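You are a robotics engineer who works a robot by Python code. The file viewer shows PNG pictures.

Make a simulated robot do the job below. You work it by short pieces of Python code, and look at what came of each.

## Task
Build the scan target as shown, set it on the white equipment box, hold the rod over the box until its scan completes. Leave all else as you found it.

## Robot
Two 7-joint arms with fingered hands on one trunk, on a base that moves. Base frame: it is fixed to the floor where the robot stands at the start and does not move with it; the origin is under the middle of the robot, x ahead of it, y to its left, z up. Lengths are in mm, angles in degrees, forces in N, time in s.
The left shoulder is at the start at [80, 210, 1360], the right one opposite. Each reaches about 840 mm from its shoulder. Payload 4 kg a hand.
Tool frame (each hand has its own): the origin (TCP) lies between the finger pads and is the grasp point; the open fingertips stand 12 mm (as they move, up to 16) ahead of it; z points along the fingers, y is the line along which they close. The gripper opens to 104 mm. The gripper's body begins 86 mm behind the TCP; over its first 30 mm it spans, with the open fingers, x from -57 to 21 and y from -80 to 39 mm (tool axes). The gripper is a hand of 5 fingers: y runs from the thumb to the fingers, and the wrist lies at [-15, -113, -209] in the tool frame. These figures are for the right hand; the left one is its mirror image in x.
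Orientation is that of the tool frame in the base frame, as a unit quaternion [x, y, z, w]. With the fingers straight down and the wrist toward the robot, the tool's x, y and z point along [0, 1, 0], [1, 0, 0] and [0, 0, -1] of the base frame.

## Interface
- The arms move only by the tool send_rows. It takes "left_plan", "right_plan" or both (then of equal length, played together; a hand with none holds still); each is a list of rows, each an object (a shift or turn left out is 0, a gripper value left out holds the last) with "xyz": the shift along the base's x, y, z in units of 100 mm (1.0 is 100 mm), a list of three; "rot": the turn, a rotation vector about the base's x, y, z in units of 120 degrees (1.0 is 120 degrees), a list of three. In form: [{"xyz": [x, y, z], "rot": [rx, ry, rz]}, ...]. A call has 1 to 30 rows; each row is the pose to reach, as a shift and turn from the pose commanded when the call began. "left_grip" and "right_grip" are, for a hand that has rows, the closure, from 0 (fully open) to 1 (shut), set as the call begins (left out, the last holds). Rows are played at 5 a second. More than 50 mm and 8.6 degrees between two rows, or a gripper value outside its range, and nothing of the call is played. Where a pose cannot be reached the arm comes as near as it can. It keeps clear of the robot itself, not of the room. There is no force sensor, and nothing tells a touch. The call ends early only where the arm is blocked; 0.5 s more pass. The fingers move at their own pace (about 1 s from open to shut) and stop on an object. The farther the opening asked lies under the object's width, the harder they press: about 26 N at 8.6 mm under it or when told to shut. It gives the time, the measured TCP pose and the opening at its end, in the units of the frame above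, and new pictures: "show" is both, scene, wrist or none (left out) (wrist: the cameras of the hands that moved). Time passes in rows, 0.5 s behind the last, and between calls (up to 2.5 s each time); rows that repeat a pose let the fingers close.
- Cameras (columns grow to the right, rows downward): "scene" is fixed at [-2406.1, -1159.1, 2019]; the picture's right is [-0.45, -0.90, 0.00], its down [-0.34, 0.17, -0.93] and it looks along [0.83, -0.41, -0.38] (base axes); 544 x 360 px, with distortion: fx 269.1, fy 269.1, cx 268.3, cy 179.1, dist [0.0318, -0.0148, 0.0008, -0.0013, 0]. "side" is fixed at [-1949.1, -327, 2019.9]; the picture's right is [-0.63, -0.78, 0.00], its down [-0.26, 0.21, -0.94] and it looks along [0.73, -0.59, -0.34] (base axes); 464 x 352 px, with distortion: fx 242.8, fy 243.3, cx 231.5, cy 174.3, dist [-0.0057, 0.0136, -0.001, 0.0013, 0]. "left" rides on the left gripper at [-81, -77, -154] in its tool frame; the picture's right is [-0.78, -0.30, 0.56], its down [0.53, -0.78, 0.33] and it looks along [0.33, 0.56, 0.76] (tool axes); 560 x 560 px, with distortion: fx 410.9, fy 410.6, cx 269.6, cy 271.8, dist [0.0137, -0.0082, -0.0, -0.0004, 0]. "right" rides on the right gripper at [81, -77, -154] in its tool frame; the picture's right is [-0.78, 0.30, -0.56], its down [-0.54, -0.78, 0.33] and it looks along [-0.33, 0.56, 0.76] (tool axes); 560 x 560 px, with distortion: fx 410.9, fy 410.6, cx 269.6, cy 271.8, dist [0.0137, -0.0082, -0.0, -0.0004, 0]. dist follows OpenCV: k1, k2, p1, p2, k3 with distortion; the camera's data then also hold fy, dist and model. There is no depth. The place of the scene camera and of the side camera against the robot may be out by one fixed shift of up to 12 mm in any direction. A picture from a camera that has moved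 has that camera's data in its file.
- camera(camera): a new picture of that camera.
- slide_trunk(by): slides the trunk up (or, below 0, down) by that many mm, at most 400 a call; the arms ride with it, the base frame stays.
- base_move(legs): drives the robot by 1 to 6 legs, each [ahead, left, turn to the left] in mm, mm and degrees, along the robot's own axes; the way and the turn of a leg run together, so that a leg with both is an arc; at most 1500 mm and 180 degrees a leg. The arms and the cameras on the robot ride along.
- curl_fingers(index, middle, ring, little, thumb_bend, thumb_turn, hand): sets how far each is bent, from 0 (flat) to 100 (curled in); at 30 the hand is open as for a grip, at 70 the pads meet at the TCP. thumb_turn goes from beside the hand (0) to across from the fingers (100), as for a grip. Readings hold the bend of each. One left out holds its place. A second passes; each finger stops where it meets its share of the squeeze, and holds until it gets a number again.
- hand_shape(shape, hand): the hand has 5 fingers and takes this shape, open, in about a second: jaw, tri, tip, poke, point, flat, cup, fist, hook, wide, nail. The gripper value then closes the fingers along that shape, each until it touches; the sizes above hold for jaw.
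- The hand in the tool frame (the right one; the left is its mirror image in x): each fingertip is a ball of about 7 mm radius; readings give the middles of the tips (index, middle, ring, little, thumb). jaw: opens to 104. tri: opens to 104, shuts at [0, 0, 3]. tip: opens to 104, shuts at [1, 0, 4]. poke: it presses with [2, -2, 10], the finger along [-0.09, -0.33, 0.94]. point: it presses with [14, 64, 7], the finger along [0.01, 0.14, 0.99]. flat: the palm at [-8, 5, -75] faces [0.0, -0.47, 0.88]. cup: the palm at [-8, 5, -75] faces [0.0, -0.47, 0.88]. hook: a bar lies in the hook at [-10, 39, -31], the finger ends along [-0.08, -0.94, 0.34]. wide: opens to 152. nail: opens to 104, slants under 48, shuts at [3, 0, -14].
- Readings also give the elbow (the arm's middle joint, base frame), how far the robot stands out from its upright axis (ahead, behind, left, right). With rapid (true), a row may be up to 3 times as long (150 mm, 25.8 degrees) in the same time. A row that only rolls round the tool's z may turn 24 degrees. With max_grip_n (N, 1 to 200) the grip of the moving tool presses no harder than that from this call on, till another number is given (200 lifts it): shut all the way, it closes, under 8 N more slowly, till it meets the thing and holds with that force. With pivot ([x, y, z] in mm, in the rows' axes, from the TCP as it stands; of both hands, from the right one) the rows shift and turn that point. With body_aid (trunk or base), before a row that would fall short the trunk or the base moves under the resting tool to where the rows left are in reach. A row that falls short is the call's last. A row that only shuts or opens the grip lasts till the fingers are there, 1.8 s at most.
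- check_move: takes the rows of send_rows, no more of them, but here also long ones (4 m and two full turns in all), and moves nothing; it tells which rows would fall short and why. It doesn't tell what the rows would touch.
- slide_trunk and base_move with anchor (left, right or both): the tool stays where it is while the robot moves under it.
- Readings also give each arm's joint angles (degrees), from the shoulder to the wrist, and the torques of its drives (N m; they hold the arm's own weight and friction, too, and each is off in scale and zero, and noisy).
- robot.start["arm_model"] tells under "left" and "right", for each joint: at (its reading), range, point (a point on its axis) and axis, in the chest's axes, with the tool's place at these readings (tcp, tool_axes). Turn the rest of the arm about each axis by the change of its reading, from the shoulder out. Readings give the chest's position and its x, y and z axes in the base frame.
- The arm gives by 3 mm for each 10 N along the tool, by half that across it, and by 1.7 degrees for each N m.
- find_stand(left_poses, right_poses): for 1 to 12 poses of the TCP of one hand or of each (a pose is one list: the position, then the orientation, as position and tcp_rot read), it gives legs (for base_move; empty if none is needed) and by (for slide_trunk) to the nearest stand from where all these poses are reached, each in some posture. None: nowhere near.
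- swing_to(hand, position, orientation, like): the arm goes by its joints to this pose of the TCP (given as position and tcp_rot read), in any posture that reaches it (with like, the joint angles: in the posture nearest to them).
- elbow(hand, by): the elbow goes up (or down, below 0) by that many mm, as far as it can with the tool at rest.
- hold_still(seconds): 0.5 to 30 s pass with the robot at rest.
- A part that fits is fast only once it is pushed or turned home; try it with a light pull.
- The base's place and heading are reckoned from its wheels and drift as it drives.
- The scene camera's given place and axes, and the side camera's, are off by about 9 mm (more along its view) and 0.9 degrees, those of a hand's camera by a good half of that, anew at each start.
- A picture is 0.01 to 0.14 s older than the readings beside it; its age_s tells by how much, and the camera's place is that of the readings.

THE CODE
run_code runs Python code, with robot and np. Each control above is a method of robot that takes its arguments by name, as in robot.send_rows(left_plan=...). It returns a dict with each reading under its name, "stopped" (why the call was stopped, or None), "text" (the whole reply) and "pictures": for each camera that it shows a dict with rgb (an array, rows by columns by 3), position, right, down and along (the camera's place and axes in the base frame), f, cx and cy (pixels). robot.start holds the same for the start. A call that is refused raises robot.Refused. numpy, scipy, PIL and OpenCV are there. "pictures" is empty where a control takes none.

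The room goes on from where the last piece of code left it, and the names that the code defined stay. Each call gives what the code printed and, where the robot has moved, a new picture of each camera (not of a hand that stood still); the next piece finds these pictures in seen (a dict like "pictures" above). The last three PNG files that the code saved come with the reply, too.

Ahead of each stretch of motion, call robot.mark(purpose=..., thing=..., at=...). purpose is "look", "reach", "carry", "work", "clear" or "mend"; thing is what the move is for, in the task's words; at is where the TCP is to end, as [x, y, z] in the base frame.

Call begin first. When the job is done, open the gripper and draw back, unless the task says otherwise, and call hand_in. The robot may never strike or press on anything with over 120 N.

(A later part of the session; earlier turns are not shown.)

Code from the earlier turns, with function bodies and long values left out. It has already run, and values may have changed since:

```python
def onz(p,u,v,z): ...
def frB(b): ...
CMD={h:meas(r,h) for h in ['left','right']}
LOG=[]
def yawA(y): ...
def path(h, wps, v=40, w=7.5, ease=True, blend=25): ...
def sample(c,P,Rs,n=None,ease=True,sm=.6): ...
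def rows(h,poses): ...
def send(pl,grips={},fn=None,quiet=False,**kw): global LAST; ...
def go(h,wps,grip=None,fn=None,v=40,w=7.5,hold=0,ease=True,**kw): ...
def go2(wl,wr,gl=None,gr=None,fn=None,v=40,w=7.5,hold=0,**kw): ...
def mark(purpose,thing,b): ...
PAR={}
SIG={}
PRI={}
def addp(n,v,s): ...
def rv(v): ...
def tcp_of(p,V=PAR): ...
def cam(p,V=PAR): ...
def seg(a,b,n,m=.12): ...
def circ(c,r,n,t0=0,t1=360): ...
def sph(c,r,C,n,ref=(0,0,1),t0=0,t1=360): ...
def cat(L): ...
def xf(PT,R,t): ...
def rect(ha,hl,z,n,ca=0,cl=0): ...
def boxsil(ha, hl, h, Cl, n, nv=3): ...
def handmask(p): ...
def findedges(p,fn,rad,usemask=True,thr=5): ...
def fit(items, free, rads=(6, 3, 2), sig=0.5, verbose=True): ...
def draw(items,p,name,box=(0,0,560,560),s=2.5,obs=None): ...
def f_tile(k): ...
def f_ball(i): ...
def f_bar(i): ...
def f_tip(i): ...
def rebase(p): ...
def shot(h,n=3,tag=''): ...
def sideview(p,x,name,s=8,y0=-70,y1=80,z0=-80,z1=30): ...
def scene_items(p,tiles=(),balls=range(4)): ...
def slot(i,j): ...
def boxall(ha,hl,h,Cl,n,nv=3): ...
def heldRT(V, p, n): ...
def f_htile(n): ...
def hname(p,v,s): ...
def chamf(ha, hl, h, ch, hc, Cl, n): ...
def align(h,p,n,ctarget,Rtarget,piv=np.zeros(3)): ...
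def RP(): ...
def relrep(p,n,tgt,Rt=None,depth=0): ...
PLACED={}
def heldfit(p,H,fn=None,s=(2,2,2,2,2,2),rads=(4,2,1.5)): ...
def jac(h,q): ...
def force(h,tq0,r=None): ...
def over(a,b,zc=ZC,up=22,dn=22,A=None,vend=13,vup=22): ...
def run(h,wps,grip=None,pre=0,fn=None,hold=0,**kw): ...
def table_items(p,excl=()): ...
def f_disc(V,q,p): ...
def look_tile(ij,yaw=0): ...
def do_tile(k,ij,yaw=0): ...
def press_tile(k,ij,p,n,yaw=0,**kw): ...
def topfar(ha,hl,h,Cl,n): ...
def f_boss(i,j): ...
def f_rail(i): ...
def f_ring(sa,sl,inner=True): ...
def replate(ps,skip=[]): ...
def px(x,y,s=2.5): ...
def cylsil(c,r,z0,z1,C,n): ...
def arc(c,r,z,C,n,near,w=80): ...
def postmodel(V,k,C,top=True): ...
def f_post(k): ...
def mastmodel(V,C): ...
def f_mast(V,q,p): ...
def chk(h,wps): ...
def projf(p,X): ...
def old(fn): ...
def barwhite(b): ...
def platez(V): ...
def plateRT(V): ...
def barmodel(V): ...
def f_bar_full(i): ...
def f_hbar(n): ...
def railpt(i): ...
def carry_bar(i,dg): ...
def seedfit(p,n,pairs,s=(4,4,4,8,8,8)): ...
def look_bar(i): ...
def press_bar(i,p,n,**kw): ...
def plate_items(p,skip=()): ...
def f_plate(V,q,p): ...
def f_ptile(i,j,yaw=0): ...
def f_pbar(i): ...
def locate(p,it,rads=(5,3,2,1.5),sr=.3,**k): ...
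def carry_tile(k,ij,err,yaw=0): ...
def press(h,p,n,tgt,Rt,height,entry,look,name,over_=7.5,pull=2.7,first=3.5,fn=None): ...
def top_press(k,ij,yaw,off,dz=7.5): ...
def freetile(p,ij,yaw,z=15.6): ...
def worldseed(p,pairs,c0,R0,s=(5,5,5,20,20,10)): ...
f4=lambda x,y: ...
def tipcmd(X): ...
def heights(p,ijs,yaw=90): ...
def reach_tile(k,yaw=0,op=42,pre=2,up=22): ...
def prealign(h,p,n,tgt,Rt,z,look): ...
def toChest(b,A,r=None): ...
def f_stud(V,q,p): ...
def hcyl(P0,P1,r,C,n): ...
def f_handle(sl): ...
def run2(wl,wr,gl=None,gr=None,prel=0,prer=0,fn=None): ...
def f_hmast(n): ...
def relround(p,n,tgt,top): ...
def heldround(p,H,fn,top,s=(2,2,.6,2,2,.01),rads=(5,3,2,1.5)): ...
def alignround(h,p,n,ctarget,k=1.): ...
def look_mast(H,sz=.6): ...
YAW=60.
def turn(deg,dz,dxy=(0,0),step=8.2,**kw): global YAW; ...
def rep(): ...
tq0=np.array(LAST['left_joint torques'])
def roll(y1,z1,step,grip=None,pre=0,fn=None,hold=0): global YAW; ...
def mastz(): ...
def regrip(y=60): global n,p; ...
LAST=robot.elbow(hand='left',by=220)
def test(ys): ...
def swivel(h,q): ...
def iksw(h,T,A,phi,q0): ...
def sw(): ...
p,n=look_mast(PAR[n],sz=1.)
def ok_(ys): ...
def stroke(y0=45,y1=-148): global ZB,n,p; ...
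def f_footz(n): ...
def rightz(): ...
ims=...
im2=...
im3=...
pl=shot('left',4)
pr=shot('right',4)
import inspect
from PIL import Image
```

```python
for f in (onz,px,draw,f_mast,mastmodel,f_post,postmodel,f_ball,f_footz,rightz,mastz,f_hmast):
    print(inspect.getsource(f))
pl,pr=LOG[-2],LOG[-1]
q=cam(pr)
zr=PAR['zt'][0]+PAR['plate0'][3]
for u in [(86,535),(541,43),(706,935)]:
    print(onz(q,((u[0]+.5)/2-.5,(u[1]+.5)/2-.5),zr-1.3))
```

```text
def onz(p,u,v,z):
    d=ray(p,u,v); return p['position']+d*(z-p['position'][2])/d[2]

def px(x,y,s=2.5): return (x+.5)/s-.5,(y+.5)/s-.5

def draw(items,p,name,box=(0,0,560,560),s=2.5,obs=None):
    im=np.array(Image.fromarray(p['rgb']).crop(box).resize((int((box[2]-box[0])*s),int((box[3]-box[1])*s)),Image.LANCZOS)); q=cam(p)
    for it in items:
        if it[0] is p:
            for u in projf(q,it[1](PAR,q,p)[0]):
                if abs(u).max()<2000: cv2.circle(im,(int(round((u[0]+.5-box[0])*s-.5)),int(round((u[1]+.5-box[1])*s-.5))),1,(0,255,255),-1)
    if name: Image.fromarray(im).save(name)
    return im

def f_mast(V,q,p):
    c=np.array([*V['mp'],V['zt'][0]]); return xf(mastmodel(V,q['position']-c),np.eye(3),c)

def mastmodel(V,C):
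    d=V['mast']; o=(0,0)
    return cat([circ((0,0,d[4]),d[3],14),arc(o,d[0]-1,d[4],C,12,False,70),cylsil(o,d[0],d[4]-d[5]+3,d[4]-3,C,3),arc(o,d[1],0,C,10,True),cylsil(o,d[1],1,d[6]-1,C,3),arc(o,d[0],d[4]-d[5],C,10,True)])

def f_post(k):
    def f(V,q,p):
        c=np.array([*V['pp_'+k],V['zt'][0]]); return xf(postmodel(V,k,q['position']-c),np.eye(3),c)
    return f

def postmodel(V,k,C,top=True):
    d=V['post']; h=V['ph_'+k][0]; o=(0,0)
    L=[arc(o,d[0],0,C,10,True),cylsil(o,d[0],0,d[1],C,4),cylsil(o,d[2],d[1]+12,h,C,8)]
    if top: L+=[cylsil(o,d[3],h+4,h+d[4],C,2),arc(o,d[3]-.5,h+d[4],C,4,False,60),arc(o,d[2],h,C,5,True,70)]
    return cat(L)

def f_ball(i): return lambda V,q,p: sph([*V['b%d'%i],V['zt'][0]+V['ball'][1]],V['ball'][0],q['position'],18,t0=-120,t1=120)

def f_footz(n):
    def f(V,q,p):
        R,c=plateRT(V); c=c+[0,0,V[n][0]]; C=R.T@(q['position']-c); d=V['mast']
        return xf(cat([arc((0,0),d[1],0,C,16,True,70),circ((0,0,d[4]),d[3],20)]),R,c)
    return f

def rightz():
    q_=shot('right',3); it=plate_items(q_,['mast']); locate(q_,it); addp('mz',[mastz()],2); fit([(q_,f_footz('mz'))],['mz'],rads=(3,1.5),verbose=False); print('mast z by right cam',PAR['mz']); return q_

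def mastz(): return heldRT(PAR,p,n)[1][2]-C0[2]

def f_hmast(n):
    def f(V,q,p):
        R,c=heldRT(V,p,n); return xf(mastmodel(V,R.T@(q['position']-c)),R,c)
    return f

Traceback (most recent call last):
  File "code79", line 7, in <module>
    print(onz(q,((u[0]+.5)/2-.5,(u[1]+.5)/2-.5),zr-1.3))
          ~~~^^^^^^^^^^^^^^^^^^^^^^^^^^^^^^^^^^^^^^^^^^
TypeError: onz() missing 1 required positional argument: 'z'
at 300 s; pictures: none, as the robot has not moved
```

```python
Pc=[onz(q,*px(*u,2),zr-1.3) for u in [(86,535),(541,43),(706,935)]]
print(np.round(Pc,1))
e=Pc[1]-Pc[0]; yaw=np.degrees(np.arctan2(-e[0],e[1])); e2=Pc[2]-Pc[0]; print(yaw,np.degrees(np.arctan2(e2[1],e2[0])),np.linalg.norm(e),np.linalg.norm(e2))
c=(Pc[1]+Pc[2])/2; print(c)
PAR['plate'][:3]=[c[0],c[1],yaw]
for p_ in (pl,pr):
    n_='n%d'%p_['id']; print(n_, PAR.get(n_))
PLACED['mast']='mast'
it=plate_items(pl,['mast'])+plate_items(pr,['mast'])
PRI['plate']=PAR['plate'].copy(); SIG['plate']=np.array([5,5,2,.01])
for p_ in (pl,pr):
    n_='n%d'%p_['id']; addp(n_,np.zeros(6),[1,1,1,.13,.13,.13])
fit(it,['plate']+['n%d'%p_['id'] for p_ in (pl,pr)],rads=(6,4,2,1.5),sig=.3)
draw(it,pl,'a.png',s=2); draw(it,pr,'b.png',s=2);
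```

```text
[[-105.2 -151.1  858.6]
 [ -76.   147.2  858.6]
 [ 103.5 -170.   858.6]]
-5.594602762168421 -5.191685086495599 299.6901175180159 209.5494593685025
[ 13.78 -11.41 858.57]
n100 None
n101 None
n 527 med 0.24 inl 0.93
   plate [14.9  -9.26 -5.57  8.03] +- [0.71 0.7  0.09 0.01]
   n100 [-2.07 -1.61 -0.28  0.1  -0.14 -0.09] +- [0.71 0.7  0.05 0.03 0.04 0.09]
   n101 [ 2.02  1.52  0.09  0.01 -0.12  0.01] +- [0.71 0.7  0.16 0.03 0.05 0.09]
at 300 s; pictures: a.png, b.png
```

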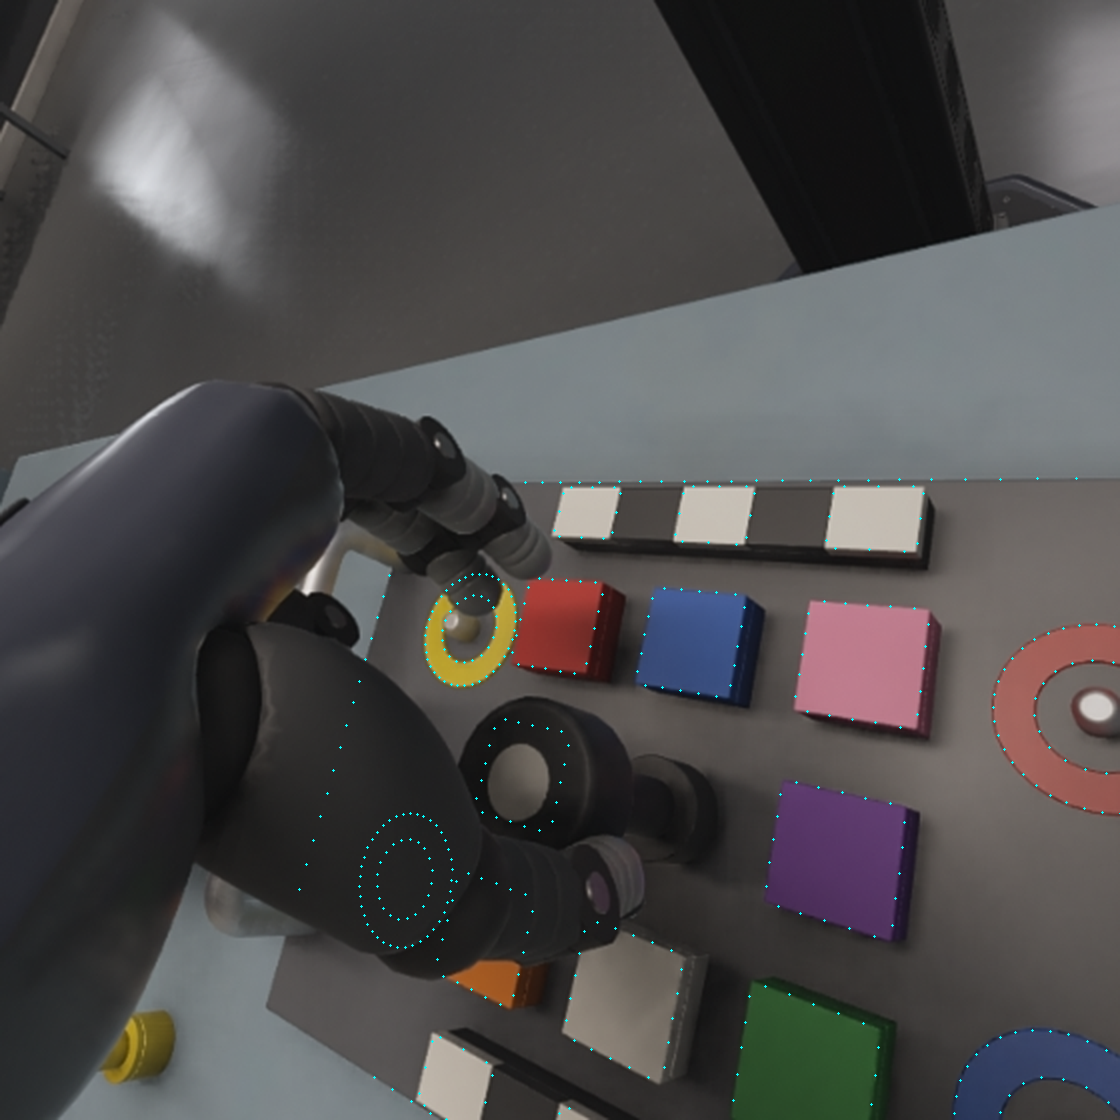

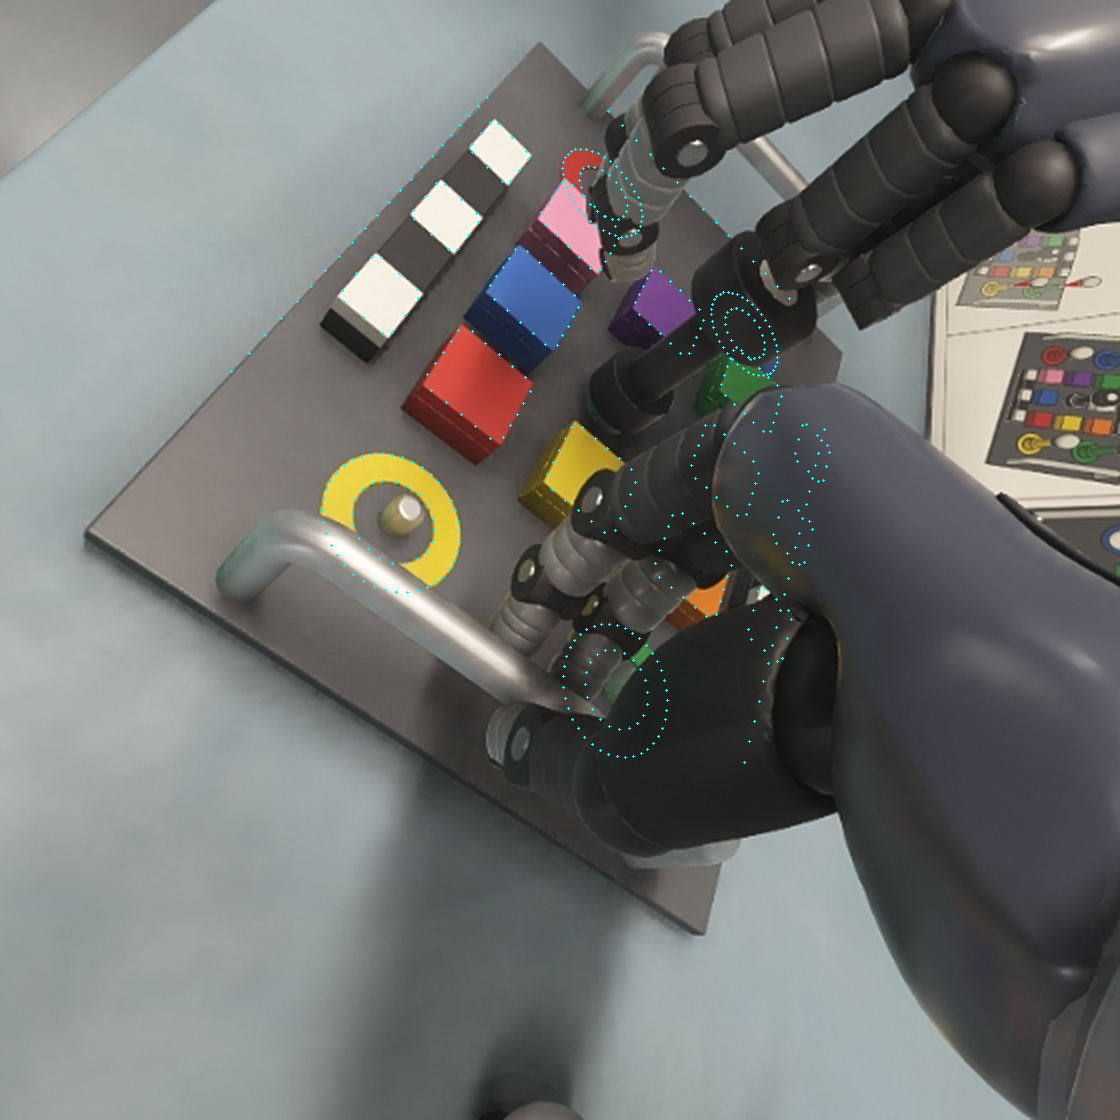

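```python
pr=shot('right',12); pl=shot('left',12)
replate([pl,pr],['mast'])
addp('mz',[6.0],3)
it=[(pl,f_footz('mz')),(pr,f_footz('mz'))]
for k in range(2):
    addp('mz',[6.0],3); fit([it[k]],['mz'],rads=(3,1.5))
addp('mz',[6.0],3); fit(it,['mz'],rads=(3,1.5))
def gam(p,box,s,name,g=.55):
    im=Image.fromarray(np.clip(255*(p['rgb']/255.)**g*1.15,0,255).astype(np.uint8)).crop(box).resize((int((box[2]-box[0])*s),int((box[3]-box[1])*s)),Image.LANCZOS); im.save(name); return im
gam(pr,(270,100,420,250),7,'a.png'); gam(pl,(220,330,380,460),7,'b.png')
draw(it,pr,'c.png',box=(270,100,420,250),s=7);
```

```text
plate [14.78 -9.28 -5.55  8.03] [array([-2. , -1.5,  0. ,  0.2, -0.1, -0.1]), array([ 2. ,  1.5,  0. ,  0. , -0.1,  0. ])]
n 18 med 0.65 inl 0.89
   mz [6.47] +- [0.27]
n 23 med 0.51 inl 0.87
   mz [6.35] +- [0.13]
n 42 med 0.54 inl 0.81
   mz [6.38] +- [0.11]
at 300 s; pictures: a.png, b.png, c.png
```

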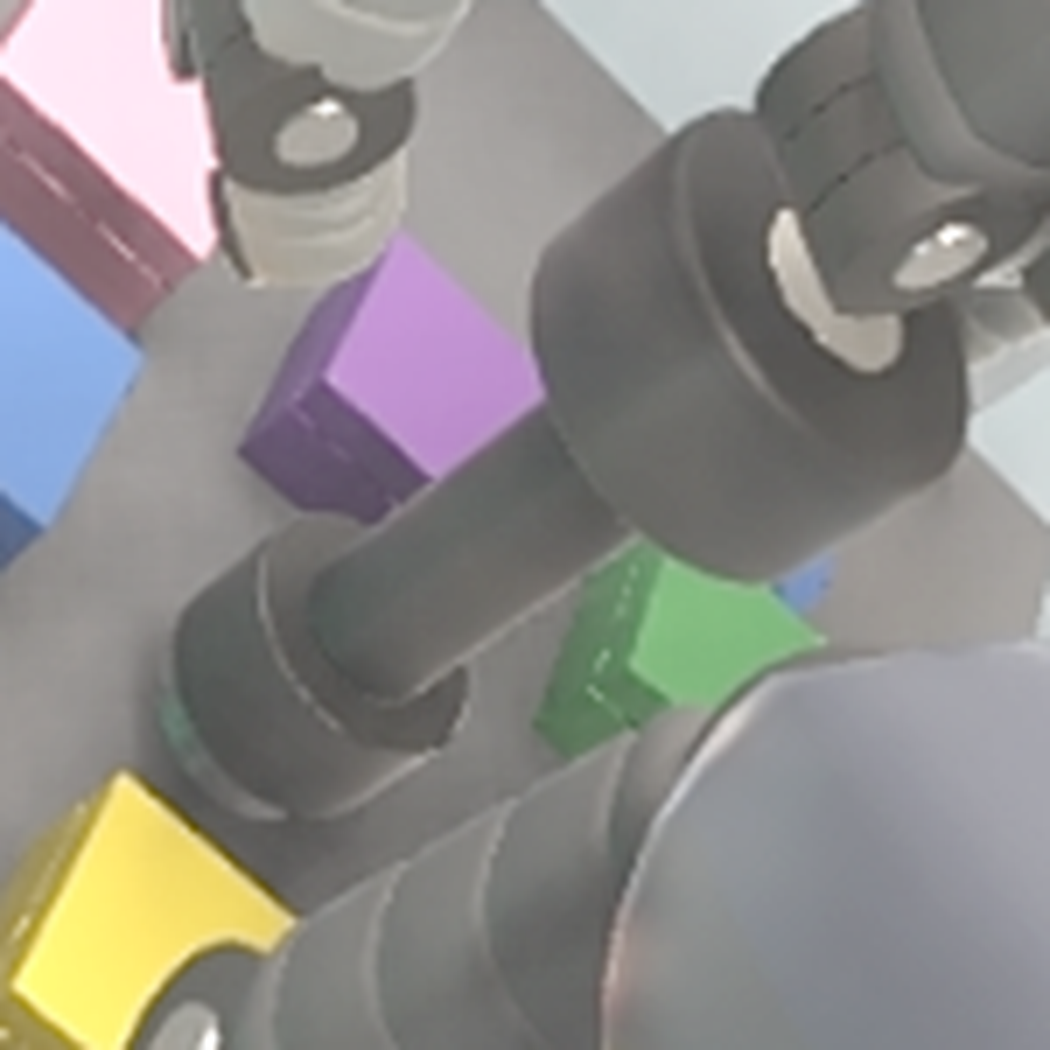

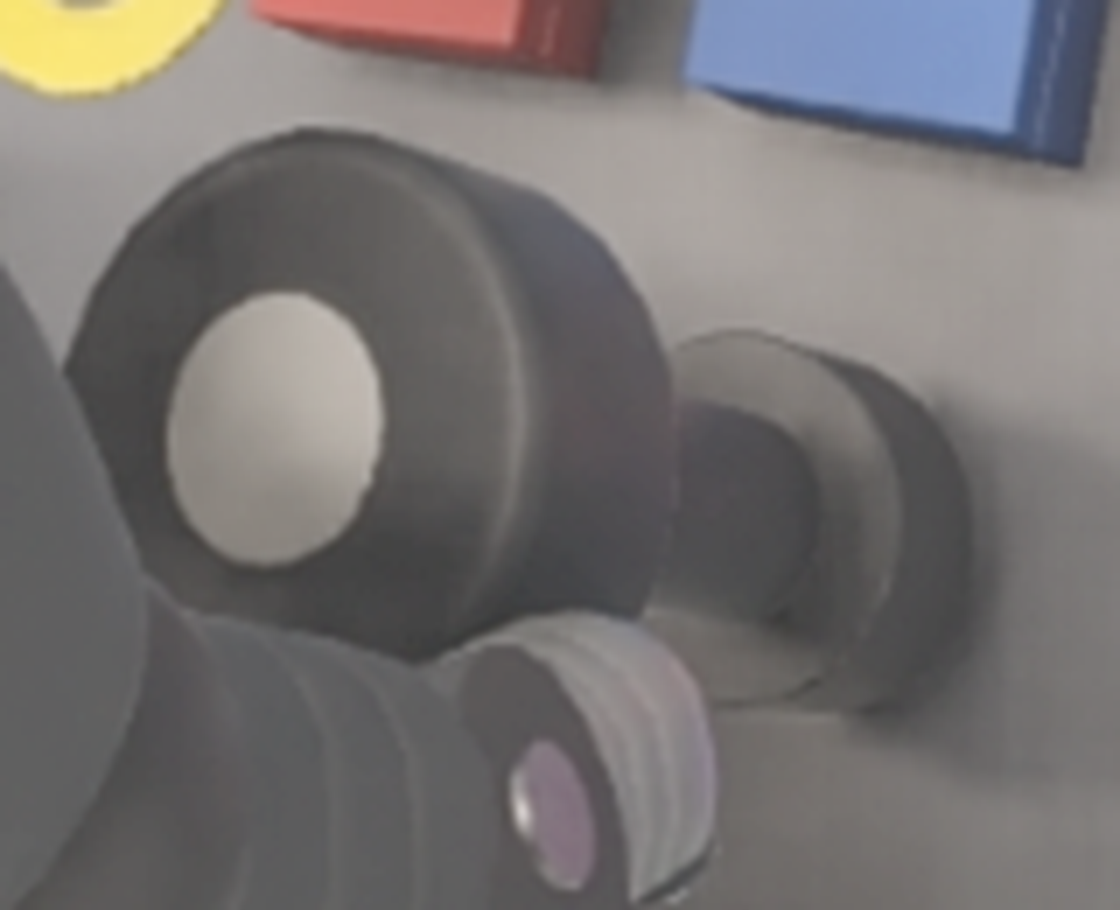

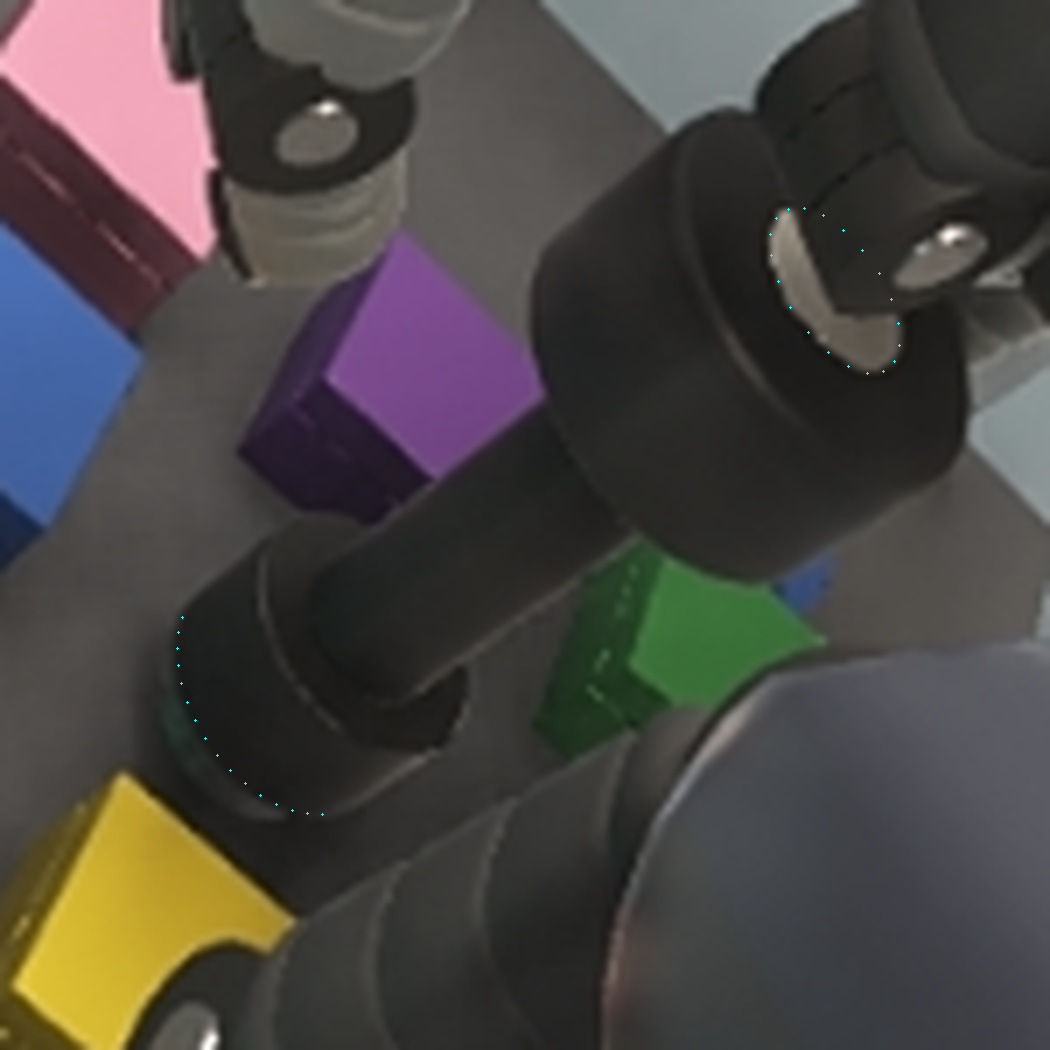

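```python
for p_ in LOG[-20:]:
    print(p_['id'],p_['hand'],p_['tag'],np.round(p_['T'],1),p_['open'])
plate_new=PAR['plate'].copy()
```

```text
84 left  [ -3.5  -7.7 940.3] 28.6
85 left  [ -1.4  -9.  941. ] 53.9
86 left  [ -1.4 -10.7 940.2] 53.9
87 left  [ -3.7 -10.6 939.6] 29.3
88 left  [ -4.1  -7.7 939.6] 28.9
89 left  [ -2.7  -7.9 939.3] 28.2
90 left  [ -3.4  -7.3 939.5] 30.6
91 left  [ -2.3  -7.8 939.3] 28.6
92 left  [ -2.1  -6.9 938.4] 28.5
93 left  [ -3.6  -8.5 936. ] 28.2
94 right  [  -4.2 -146.6  902.7] 28.6
95 right  [  -4.9 -149.5  903.9] 5.4
96 left  [ -4.5  -7.1 936.5] 26.6
97 right  [  -6.3 -149.1  903.9] 4.7
98 left  [ -6.4 -14.  934.2] 3.6
99 right  [  -3.9 -147.4  903.6] 5.7
100 left  [ -1.7  -9.8 937. ] 62.5
101 right  [  -3.1 -148.5  904. ] 6.2
102 right  [  -3.1 -148.5  904. ] 6.2
103 left  [ -1.7  -9.8 937. ] 62.5
at 300 s; pictures: none, as the robot has not moved
```

```python
def f_top(n):
    def f(V,q,p):
        R,c=plateRT(V); c=c+[0,0,V[n][0]]; C=R.T@(q['position']-c); d=V['mast']
        return xf(cat([arc((0,0),d[0],d[4]-d[5],C,16,True,70),arc((0,0),d[1],0,C,16,True,70)]),R,c)
    return f
ims=[]
for i in (94,95,97,102):
    p_=LOG[i]; 
    PAR['plate']=plate_new.copy() if i>=98 else np.array([-4.63,-7.76,-.24,8.03])
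    it=plate_items(p_,['mast']); locate(p_,it,rads=(7,4,2,1.5))
    addp('mz',[6.5],3); fit([(p_,f_top('mz'))],['mz'],rads=(3,1.5),verbose=False); a=PAR['mz'].copy()
    addp('mz',[6.5],3); fit([(p_,f_footz('mz'))],['mz'],rads=(3,1.5),verbose=False)
    print(i,a,PAR['mz'],PAR['n%d'%i].round(2))
    u=projf(cam(p_),np.array([plateRT(PAR)[1]+[0,0,12]]))[0]; 
    ims.append(np.array(gam(p_,(int(u[0]-35),int(u[1]-35),int(u[0]+35),int(u[1]+35)),8,'t.png')))
PAR['plate']=plate_new.copy()
Image.fromarray(np.vstack([np.hstack(ims[:2]),np.hstack(ims[2:])])).save('a.png')
ims=[np.array(gam(LOG[i],(150,250,450,500),2,'t.png',g=.7)) for i in (92,93,96,98)]
Image.fromarray(np.vstack([np.hstack(ims[:2]),np.hstack(ims[2:])])).save('b.png')
```

```text
loc n 316 inl 0.91 med 0.21 [-1.54  1.87  1.1   0.06 -0.09 -0.01] T [  -5.8 -144.7  903.8]
94 [6.15] [6.96] [-1.54  1.87  1.1   0.06 -0.09 -0.01]
loc n 302 inl 0.91 med 0.21 [-1.41  2.49  0.15  0.05 -0.13 -0.08] T [  -6.3 -147.   904. ]
95 [6.13] [6.96] [-1.41  2.49  0.15  0.05 -0.13 -0.08]
loc n 297 inl 0.9 med 0.22 [-0.3   2.58  0.27  0.06 -0.27  0.12] T [  -6.6 -146.5  904.2]
97 [5.74] [6.49] [-0.3   2.58  0.27  0.06 -0.27  0.12]
loc n 258 inl 0.88 med 0.22 [ 1.92  1.51  0.1   0.01 -0.15  0.02] T [  -1.2 -147.   904.1]
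102 [5.9] [6.37] [ 1.92  1.51  0.1   0.01 -0.15  0.02]
at 300 s; pictures: a.png, t.png, b.png
```

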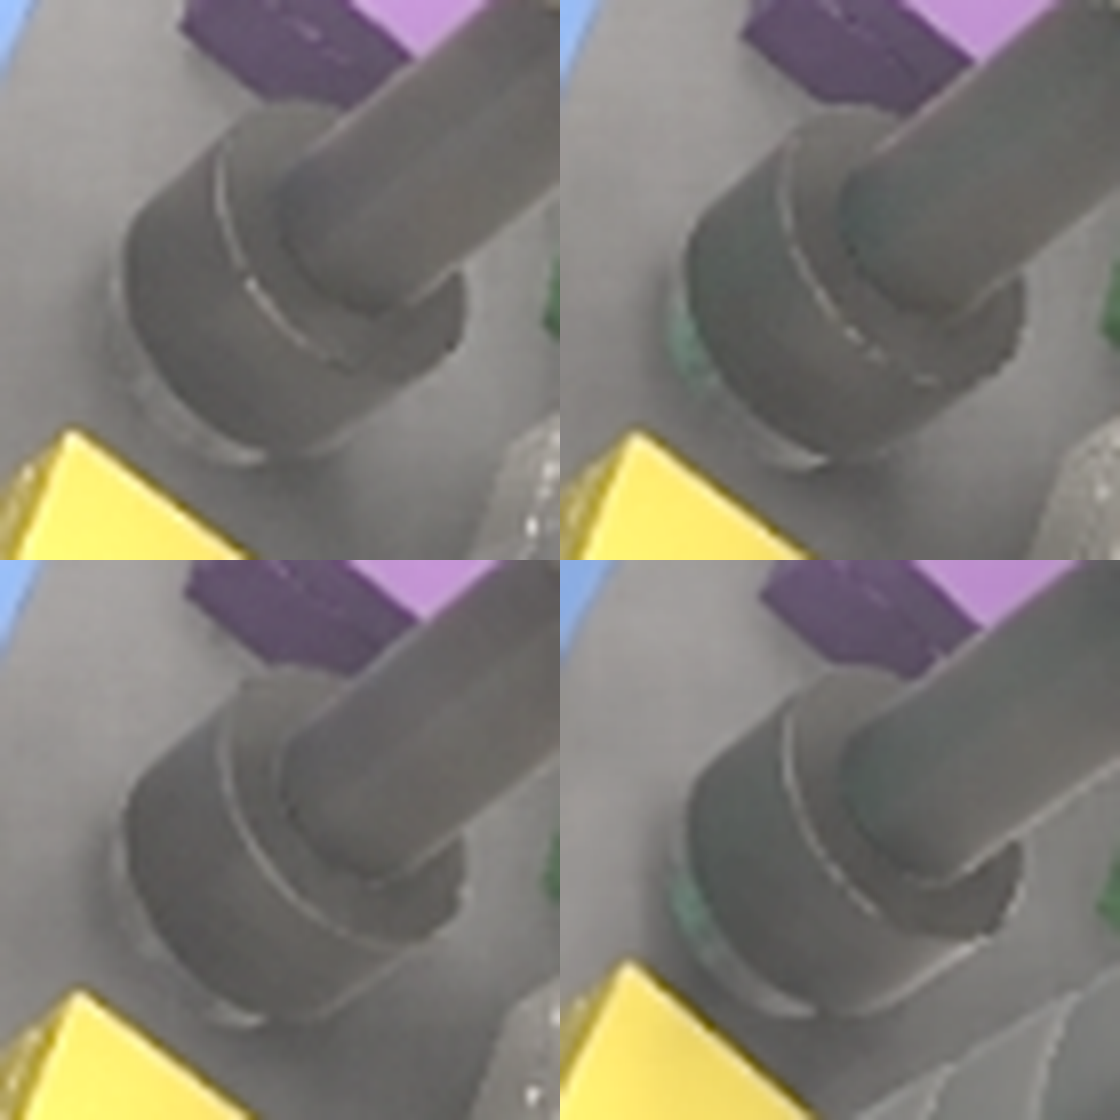

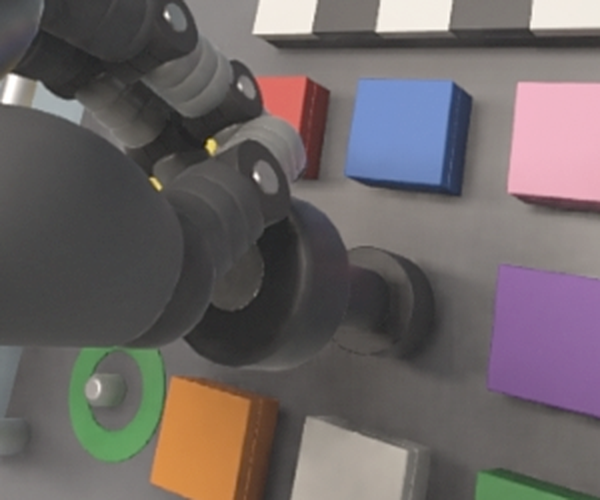

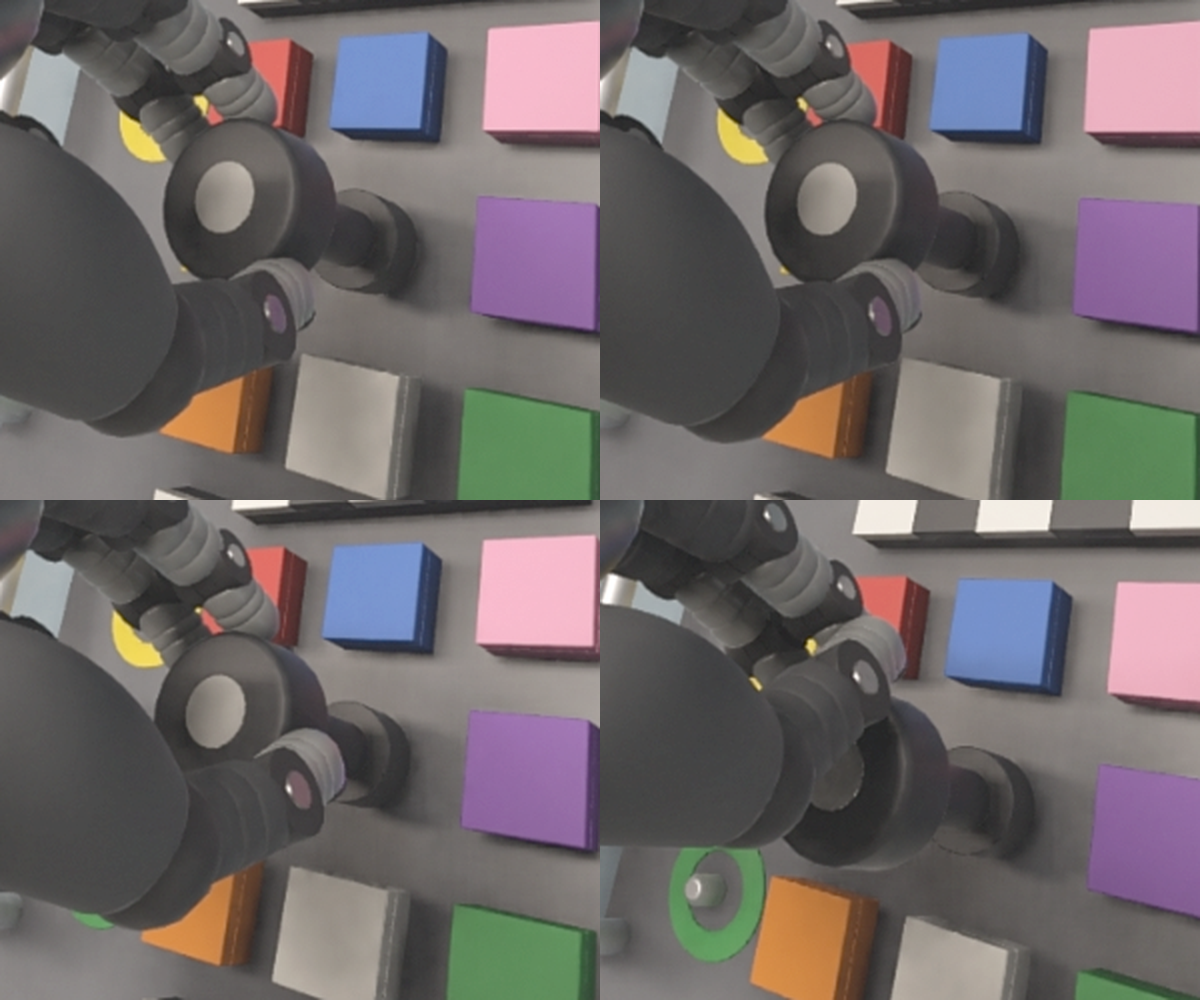

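```python
import matplotlib
def outline(p_,r,z,t0,t1,rad=3,n=150):
    R,c=plateRT(PAR); q=cam(p_)
    fn=lambda V,q,p: xf(circ((0,0,z),r,n,t0,t1),R,c)
    o=findedges(p_,fn,rad,False,thr=3)
    P_=np.array([R.T@(onz(q,*e,c[2]+z)-c) for e in o['e']])
    return P_[:,:2],fn
def phase(P_,Ns=(12,16,18,20,24,28,32,36,40,48)):
    th=np.arctan2(P_[:,1],P_[:,0]); r=np.hypot(*P_.T); out=[]
    for N in Ns:
        Am=np.c_[np.ones_like(th),np.cos(th),np.sin(th),np.cos(2*th),np.sin(2*th),np.cos(N*th),np.sin(N*th)]; w=np.ones_like(th)
        for k in range(6):
            x=np.linalg.lstsq(Am*w[:,None],r*w,rcond=None)[0]; e=r-Am@x; w=1/np.sqrt(1+(e/.1)**2)
        out.append((N,round(np.hypot(*x[-2:]),3),round(np.degrees(np.arctan2(x[-1],x[-2]))/N%(360/N),1)))
    return out
p_=LOG[103]; R,c=plateRT(PAR); C=R.T@(cam(p_)['position']-c); th=np.degrees(np.arctan2(C[1],C[0])); print(C,th)
for nm,r,z,t0,t1 in [('headbot',18.6,6+75.15-17.86,th-10,th+75),('foot',13.8,6,th-60,th+60),('cap',8.07,81.4,0,360)]:
    P_,fn=outline(p_,r,z,t0,t1); print(nm,phase(P_))
im=draw([(p_,outline(p_,18.6,6+75.15-17.86,th-10,th+75)[1])],p_,'a.png',box=(220,330,380,460),s=7)
```

```text
[ -6.48 108.41 231.04] 93.4185063786359
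headbot [(12, np.float64(0.016), np.float64(2.3)), (16, np.float64(0.022), np.float64(13.8)), (18, np.float64(0.046), np.float64(10.9)), (20, np.float64(0.046), np.float64(5.4)), (24, np.float64(0.044), np.float64(0.6)), (28, np.float64(0.05), np.float64(4.7)), (32, np.float64(0.041), np.float64(6.5)), (36, np.float64(0.009), np.float64(5.2)), (40, np.float64(0.009), np.float64(2.4)), (48, np.float64(0.007), np.float64(1.3))]
foot [(12, np.float64(0.083), np.float64(25.9)), (16, np.float64(0.027), np.float64(18.0)), (18, np.float64(0.015), np.float64(12.7)), (20, np.float64(0.043), np.float64(8.6)), (24, np.float64(0.013), np.float64(11.6)), (28, np.float64(0.047), np.float64(7.9)), (32, np.float64(0.011), np.float64(1.2)), (36, np.float64(0.019), np.float64(5.5)), (40, np.float64(0.013), np.float64(3.4)), (48, np.float64(0.012), np.float64(4.4))]
cap [(12, np.float64(0.005), np.float64(19.1)), (16, np.float64(0.006), np.float64(9.7)), (18, np.float64(0.006), np.float64(0.3)), (20, np.float64(0.007), np.float64(6.9)), (24, np.float64(0.009), np.float64(14.7)), (28, np.float64(0.006), np.float64(0.1)), (32, np.float64(0.004), np.float64(8.0)), (36, np.float64(0.001), np.float64(3.6)), (40, np.float64(0.001), np.float64(1.5)), (48, np.float64(0.001), np.float64(5.2))]
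at 300 s; pictures: a.png
```

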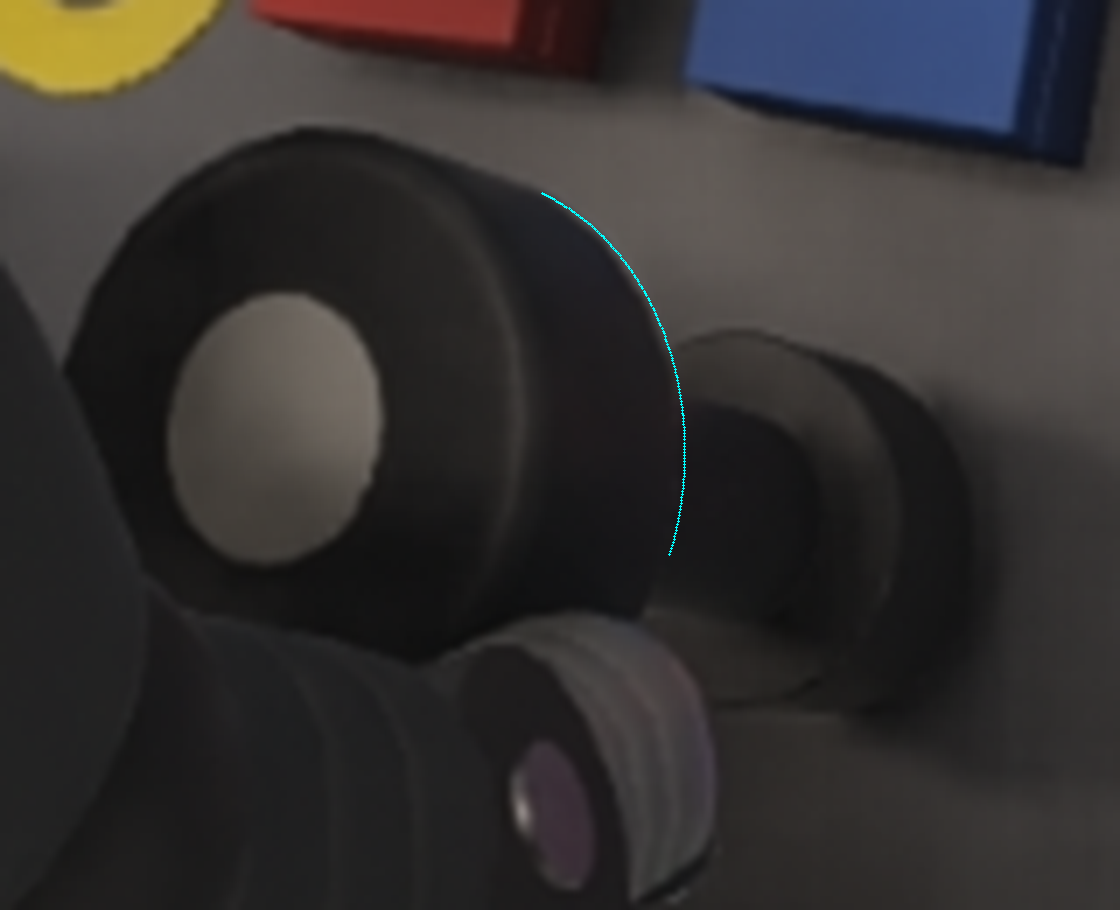

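```python
Rp,Cp=plateRT(PAR); C0=Cp.copy()
Tt,At=tcp_of(pl) if isinstance(tcp_of(pl),tuple) else (tcp_of(pl),None)
print(Tt,CMD['left'][0])
MC=CMD['left'][0][:2]+(Cp[:2]-Tt[:2]); print('mast in cmd',MC)
rel0=(yawA(YAW).T@np.r_[MC-CMD['left'][0][:2],0])[:2]; print(rel0)
def mpose(y,rel,z): A=yawA(y); return (np.r_[MC,z]-A@np.r_[rel,0],A)
mark('mend','mast',mpose(-100,(-5,0),938.2)[0])
us=[.12,.35,.6,.85,1]
poses=[mpose(YAW+(-100-YAW)*u,rel0+(np.array([-5,0])-rel0)*min(1,u*1.4),938.9-.7*u) for u in us]
r=send({'left':poses},{'left':1-52/104}); YAW=-100
p=shot('left',3); it=plate_items(p,['mast']); locate(p,it,rads=(7,4,2,1.5))
T_,A_=tcp_of(p); print('mast in tool',A_.T@(Cp+[0,0,72]-T_)); tq0=np.array(r['left_joint torques']); print(tq0,r['left_joint angles'])
draw(it,p,'a.png',s=2);
```

```text
[ -3.69 -11.34 937.01] [ -2.84 -11.91 938.91]
mast in cmd [15.63 -9.84]
[  8.04 -16.76]
Traceback (most recent call last):
  File "code87", line 10, in <module>
    r=send({'left':poses},{'left':1-52/104}); YAW=-100
  File "code11", line 49, in send
    r=robot.send_rows(**args,**kw); LAST=r
Refused: row 2 steps farther than a row can; nothing moved
at 300 s; pictures: scene, side
```

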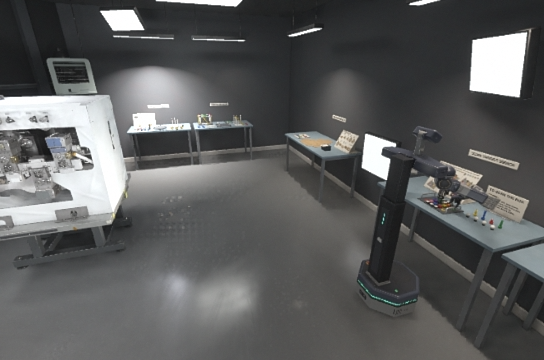

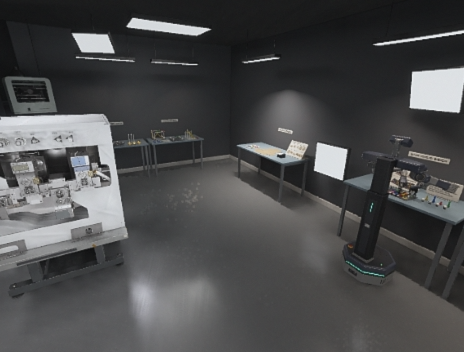

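```python
us=np.cumsum([.6,1,1,1,1,1,.6]); us/=us[-1]
poses=[mpose(YAW+(-100-YAW)*u,rel0+(np.array([-5,0])-rel0)*min(1,u*1.4),938.9-.7*u) for u in us]
r=send({'left':poses},{'left':1-52/104}); YAW=-100
p=shot('left',3); it=plate_items(p,['mast']); locate(p,it,rads=(7,4,2,1.5))
T_,A_=tcp_of(p); print('mast in tool',A_.T@(Cp+[0,0,72]-T_)); tq0=np.array(r['left_joint torques']); print(tq0,r['left_joint angles'])
draw(it,p,'a.png',s=2);
```

```text
left at [ 19.2  -8.7 937.3] err [-1.4  2.  -0.9] rot err [-0.24  0.4   0.25] open 51.8
loc n 291 inl 0.97 med 0.22 [-0.03 -2.87 -0.17  0.05 -0.07 -0.04] T [ 20.7  -9.7 935.8]
mast in tool [-5.91  0.6   4.01]
[ 0.36 11.11  5.05  3.41  0.67  0.37 -0.06] [31.5, 59.5, -69.8, 74.2, 88.5, -82.4, -64.8]
at 302 s; pictures: scene, left, side, a.png
```

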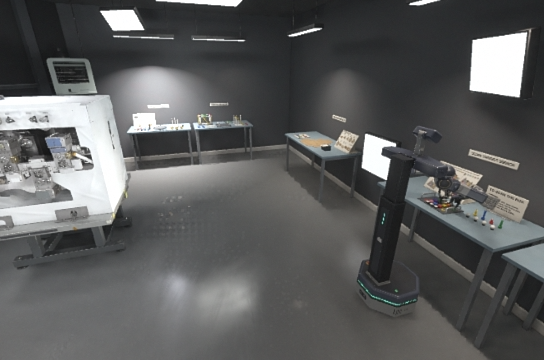

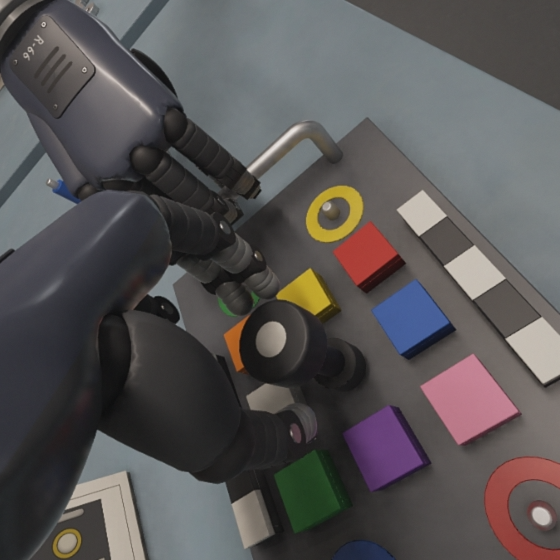

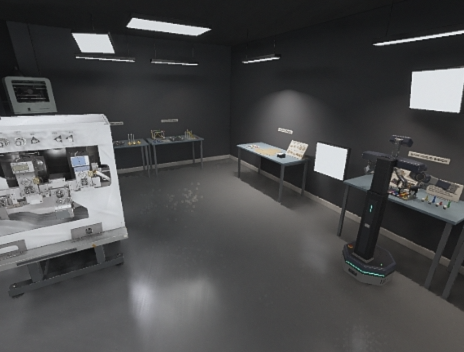

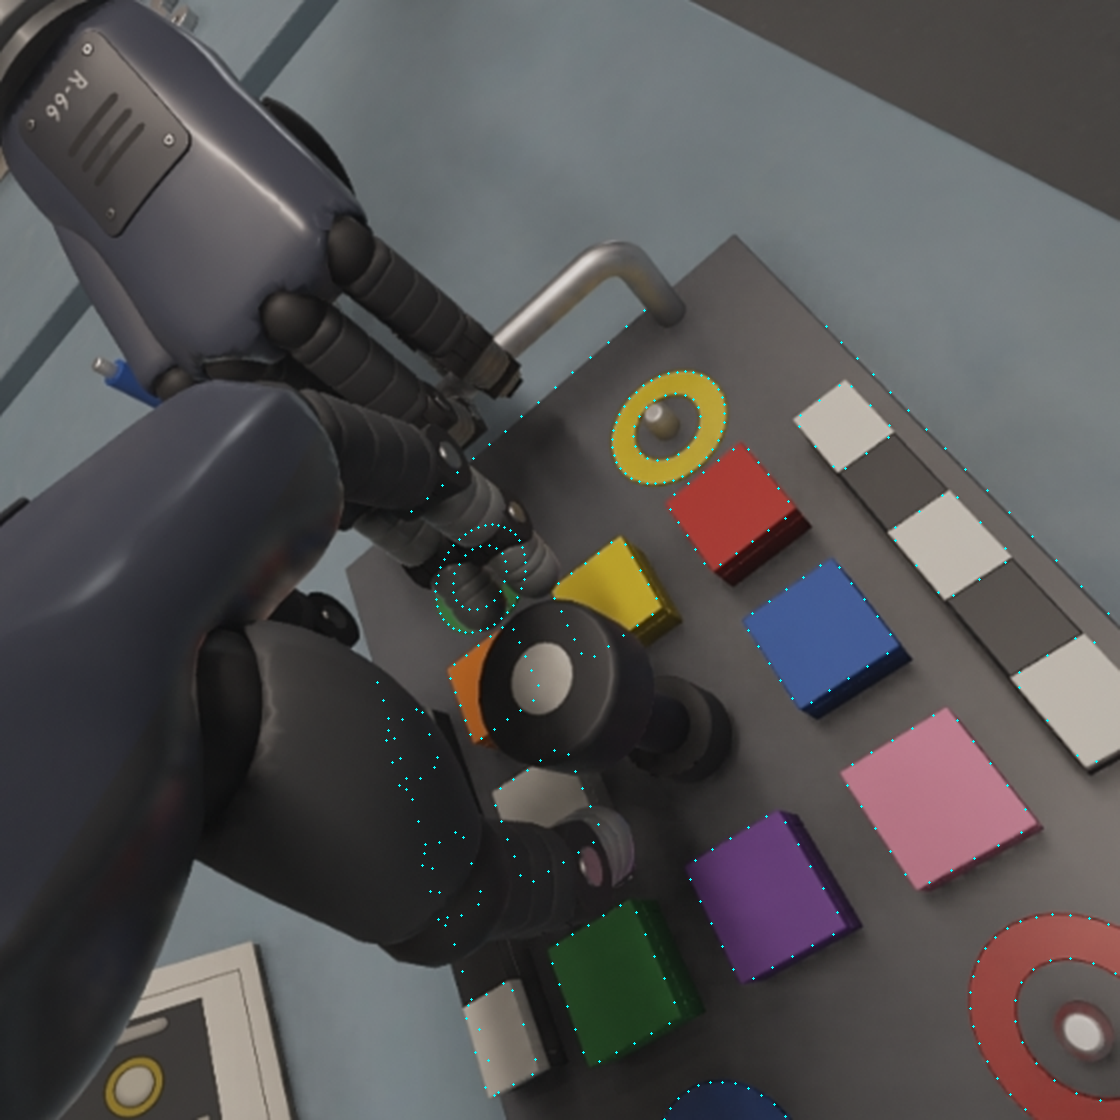

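```python
pA=shot('left',10); itA=plate_items(pA,['mast']); locate(pA,itA)
def headphase(p_):
    R,c=plateRT(PAR); C=R.T@(cam(p_)['position']-c); th=np.degrees(np.arctan2(C[1],C[0]))
    P_,fn=outline(p_,18.0,80.5,th+75,th+285,rad=4,n=300); return P_,fn,th
P_,fn,th=headphase(pA); print(th,[(a,float(b),float(c)) for a,b,c in phase(P_)])
mark('work','mast',mpose(-124,(-5,0),938.2)[0])
poses=[CMD['left']]*3+[mpose(y,(-5,0),938.2) for y in (-104,-111,-118,-124)]
r=send({'left':poses},{'left':1.0},fn=200); YAW=-124
print(np.array(r['left_joint torques'])-tq0, r['left_fingertips'])
p=shot('left',6); it=plate_items(p,['mast']); locate(p,it,rads=(7,4,2,1.5))
T_,A_=tcp_of(p); print('mast in tool',A_.T@(Cp+[0,0,72]-T_))
P_,fn,th=headphase(p); print(th,[(a,float(b),float(c)) for a,b,c in phase(P_)])
draw([(p,fn)],p,'a.png',box=(180,240,400,460),s=5);
```

```text
loc n 290 inl 0.97 med 0.22 [-0.03 -2.87 -0.17  0.05 -0.07 -0.03] T [ 20.7  -9.7 935.8]
129.47429320130473 [(12, 0.022, 0.7), (16, 0.006, 2.6), (18, 0.01, 16.6), (20, 0.016, 5.4), (24, 0.049, 12.7), (28, 0.006, 3.0), (32, 0.003, 10.3), (36, 0.008, 2.4), (40, 0.011, 8.5), (48, 0.007, 5.4)]
left at [ 21.6 -15.1 936.7] err [ 1.8 -2.5 -1.5] rot err [-0.29 -0.19  1.23] open 25.3
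[ 0.36  0.26 -2.18  0.68  0.23 -2.44  0.04] [[-7.7, 25.1, 3.9], [9.9, 16.3, 2.6], [25.1, -4.4, -66.2], [38.3, -5.6, -70.5], [-9.8, -20.9, 1.8]]
loc n 286 inl 0.96 med 0.23 [ 2.24 -0.4   0.06  0.19  0.08  0.1 ] T [ 24.3 -13.8 935.8]
mast in tool [-10.48   1.35   3.86]
105.06332764608688 [(12, 0.008, 12.3), (16, 0.027, 13.1), (18, 0.021, 19.7), (20, 0.014, 17.3), (24, 0.037, 12.4), (28, 0.019, 12.1), (32, 0.014, 0.7), (36, 0.011, 1.8), (40, 0.007, 9.0), (48, 0.011, 6.7)]
at 305 s; pictures: scene, left, side, a.png
```

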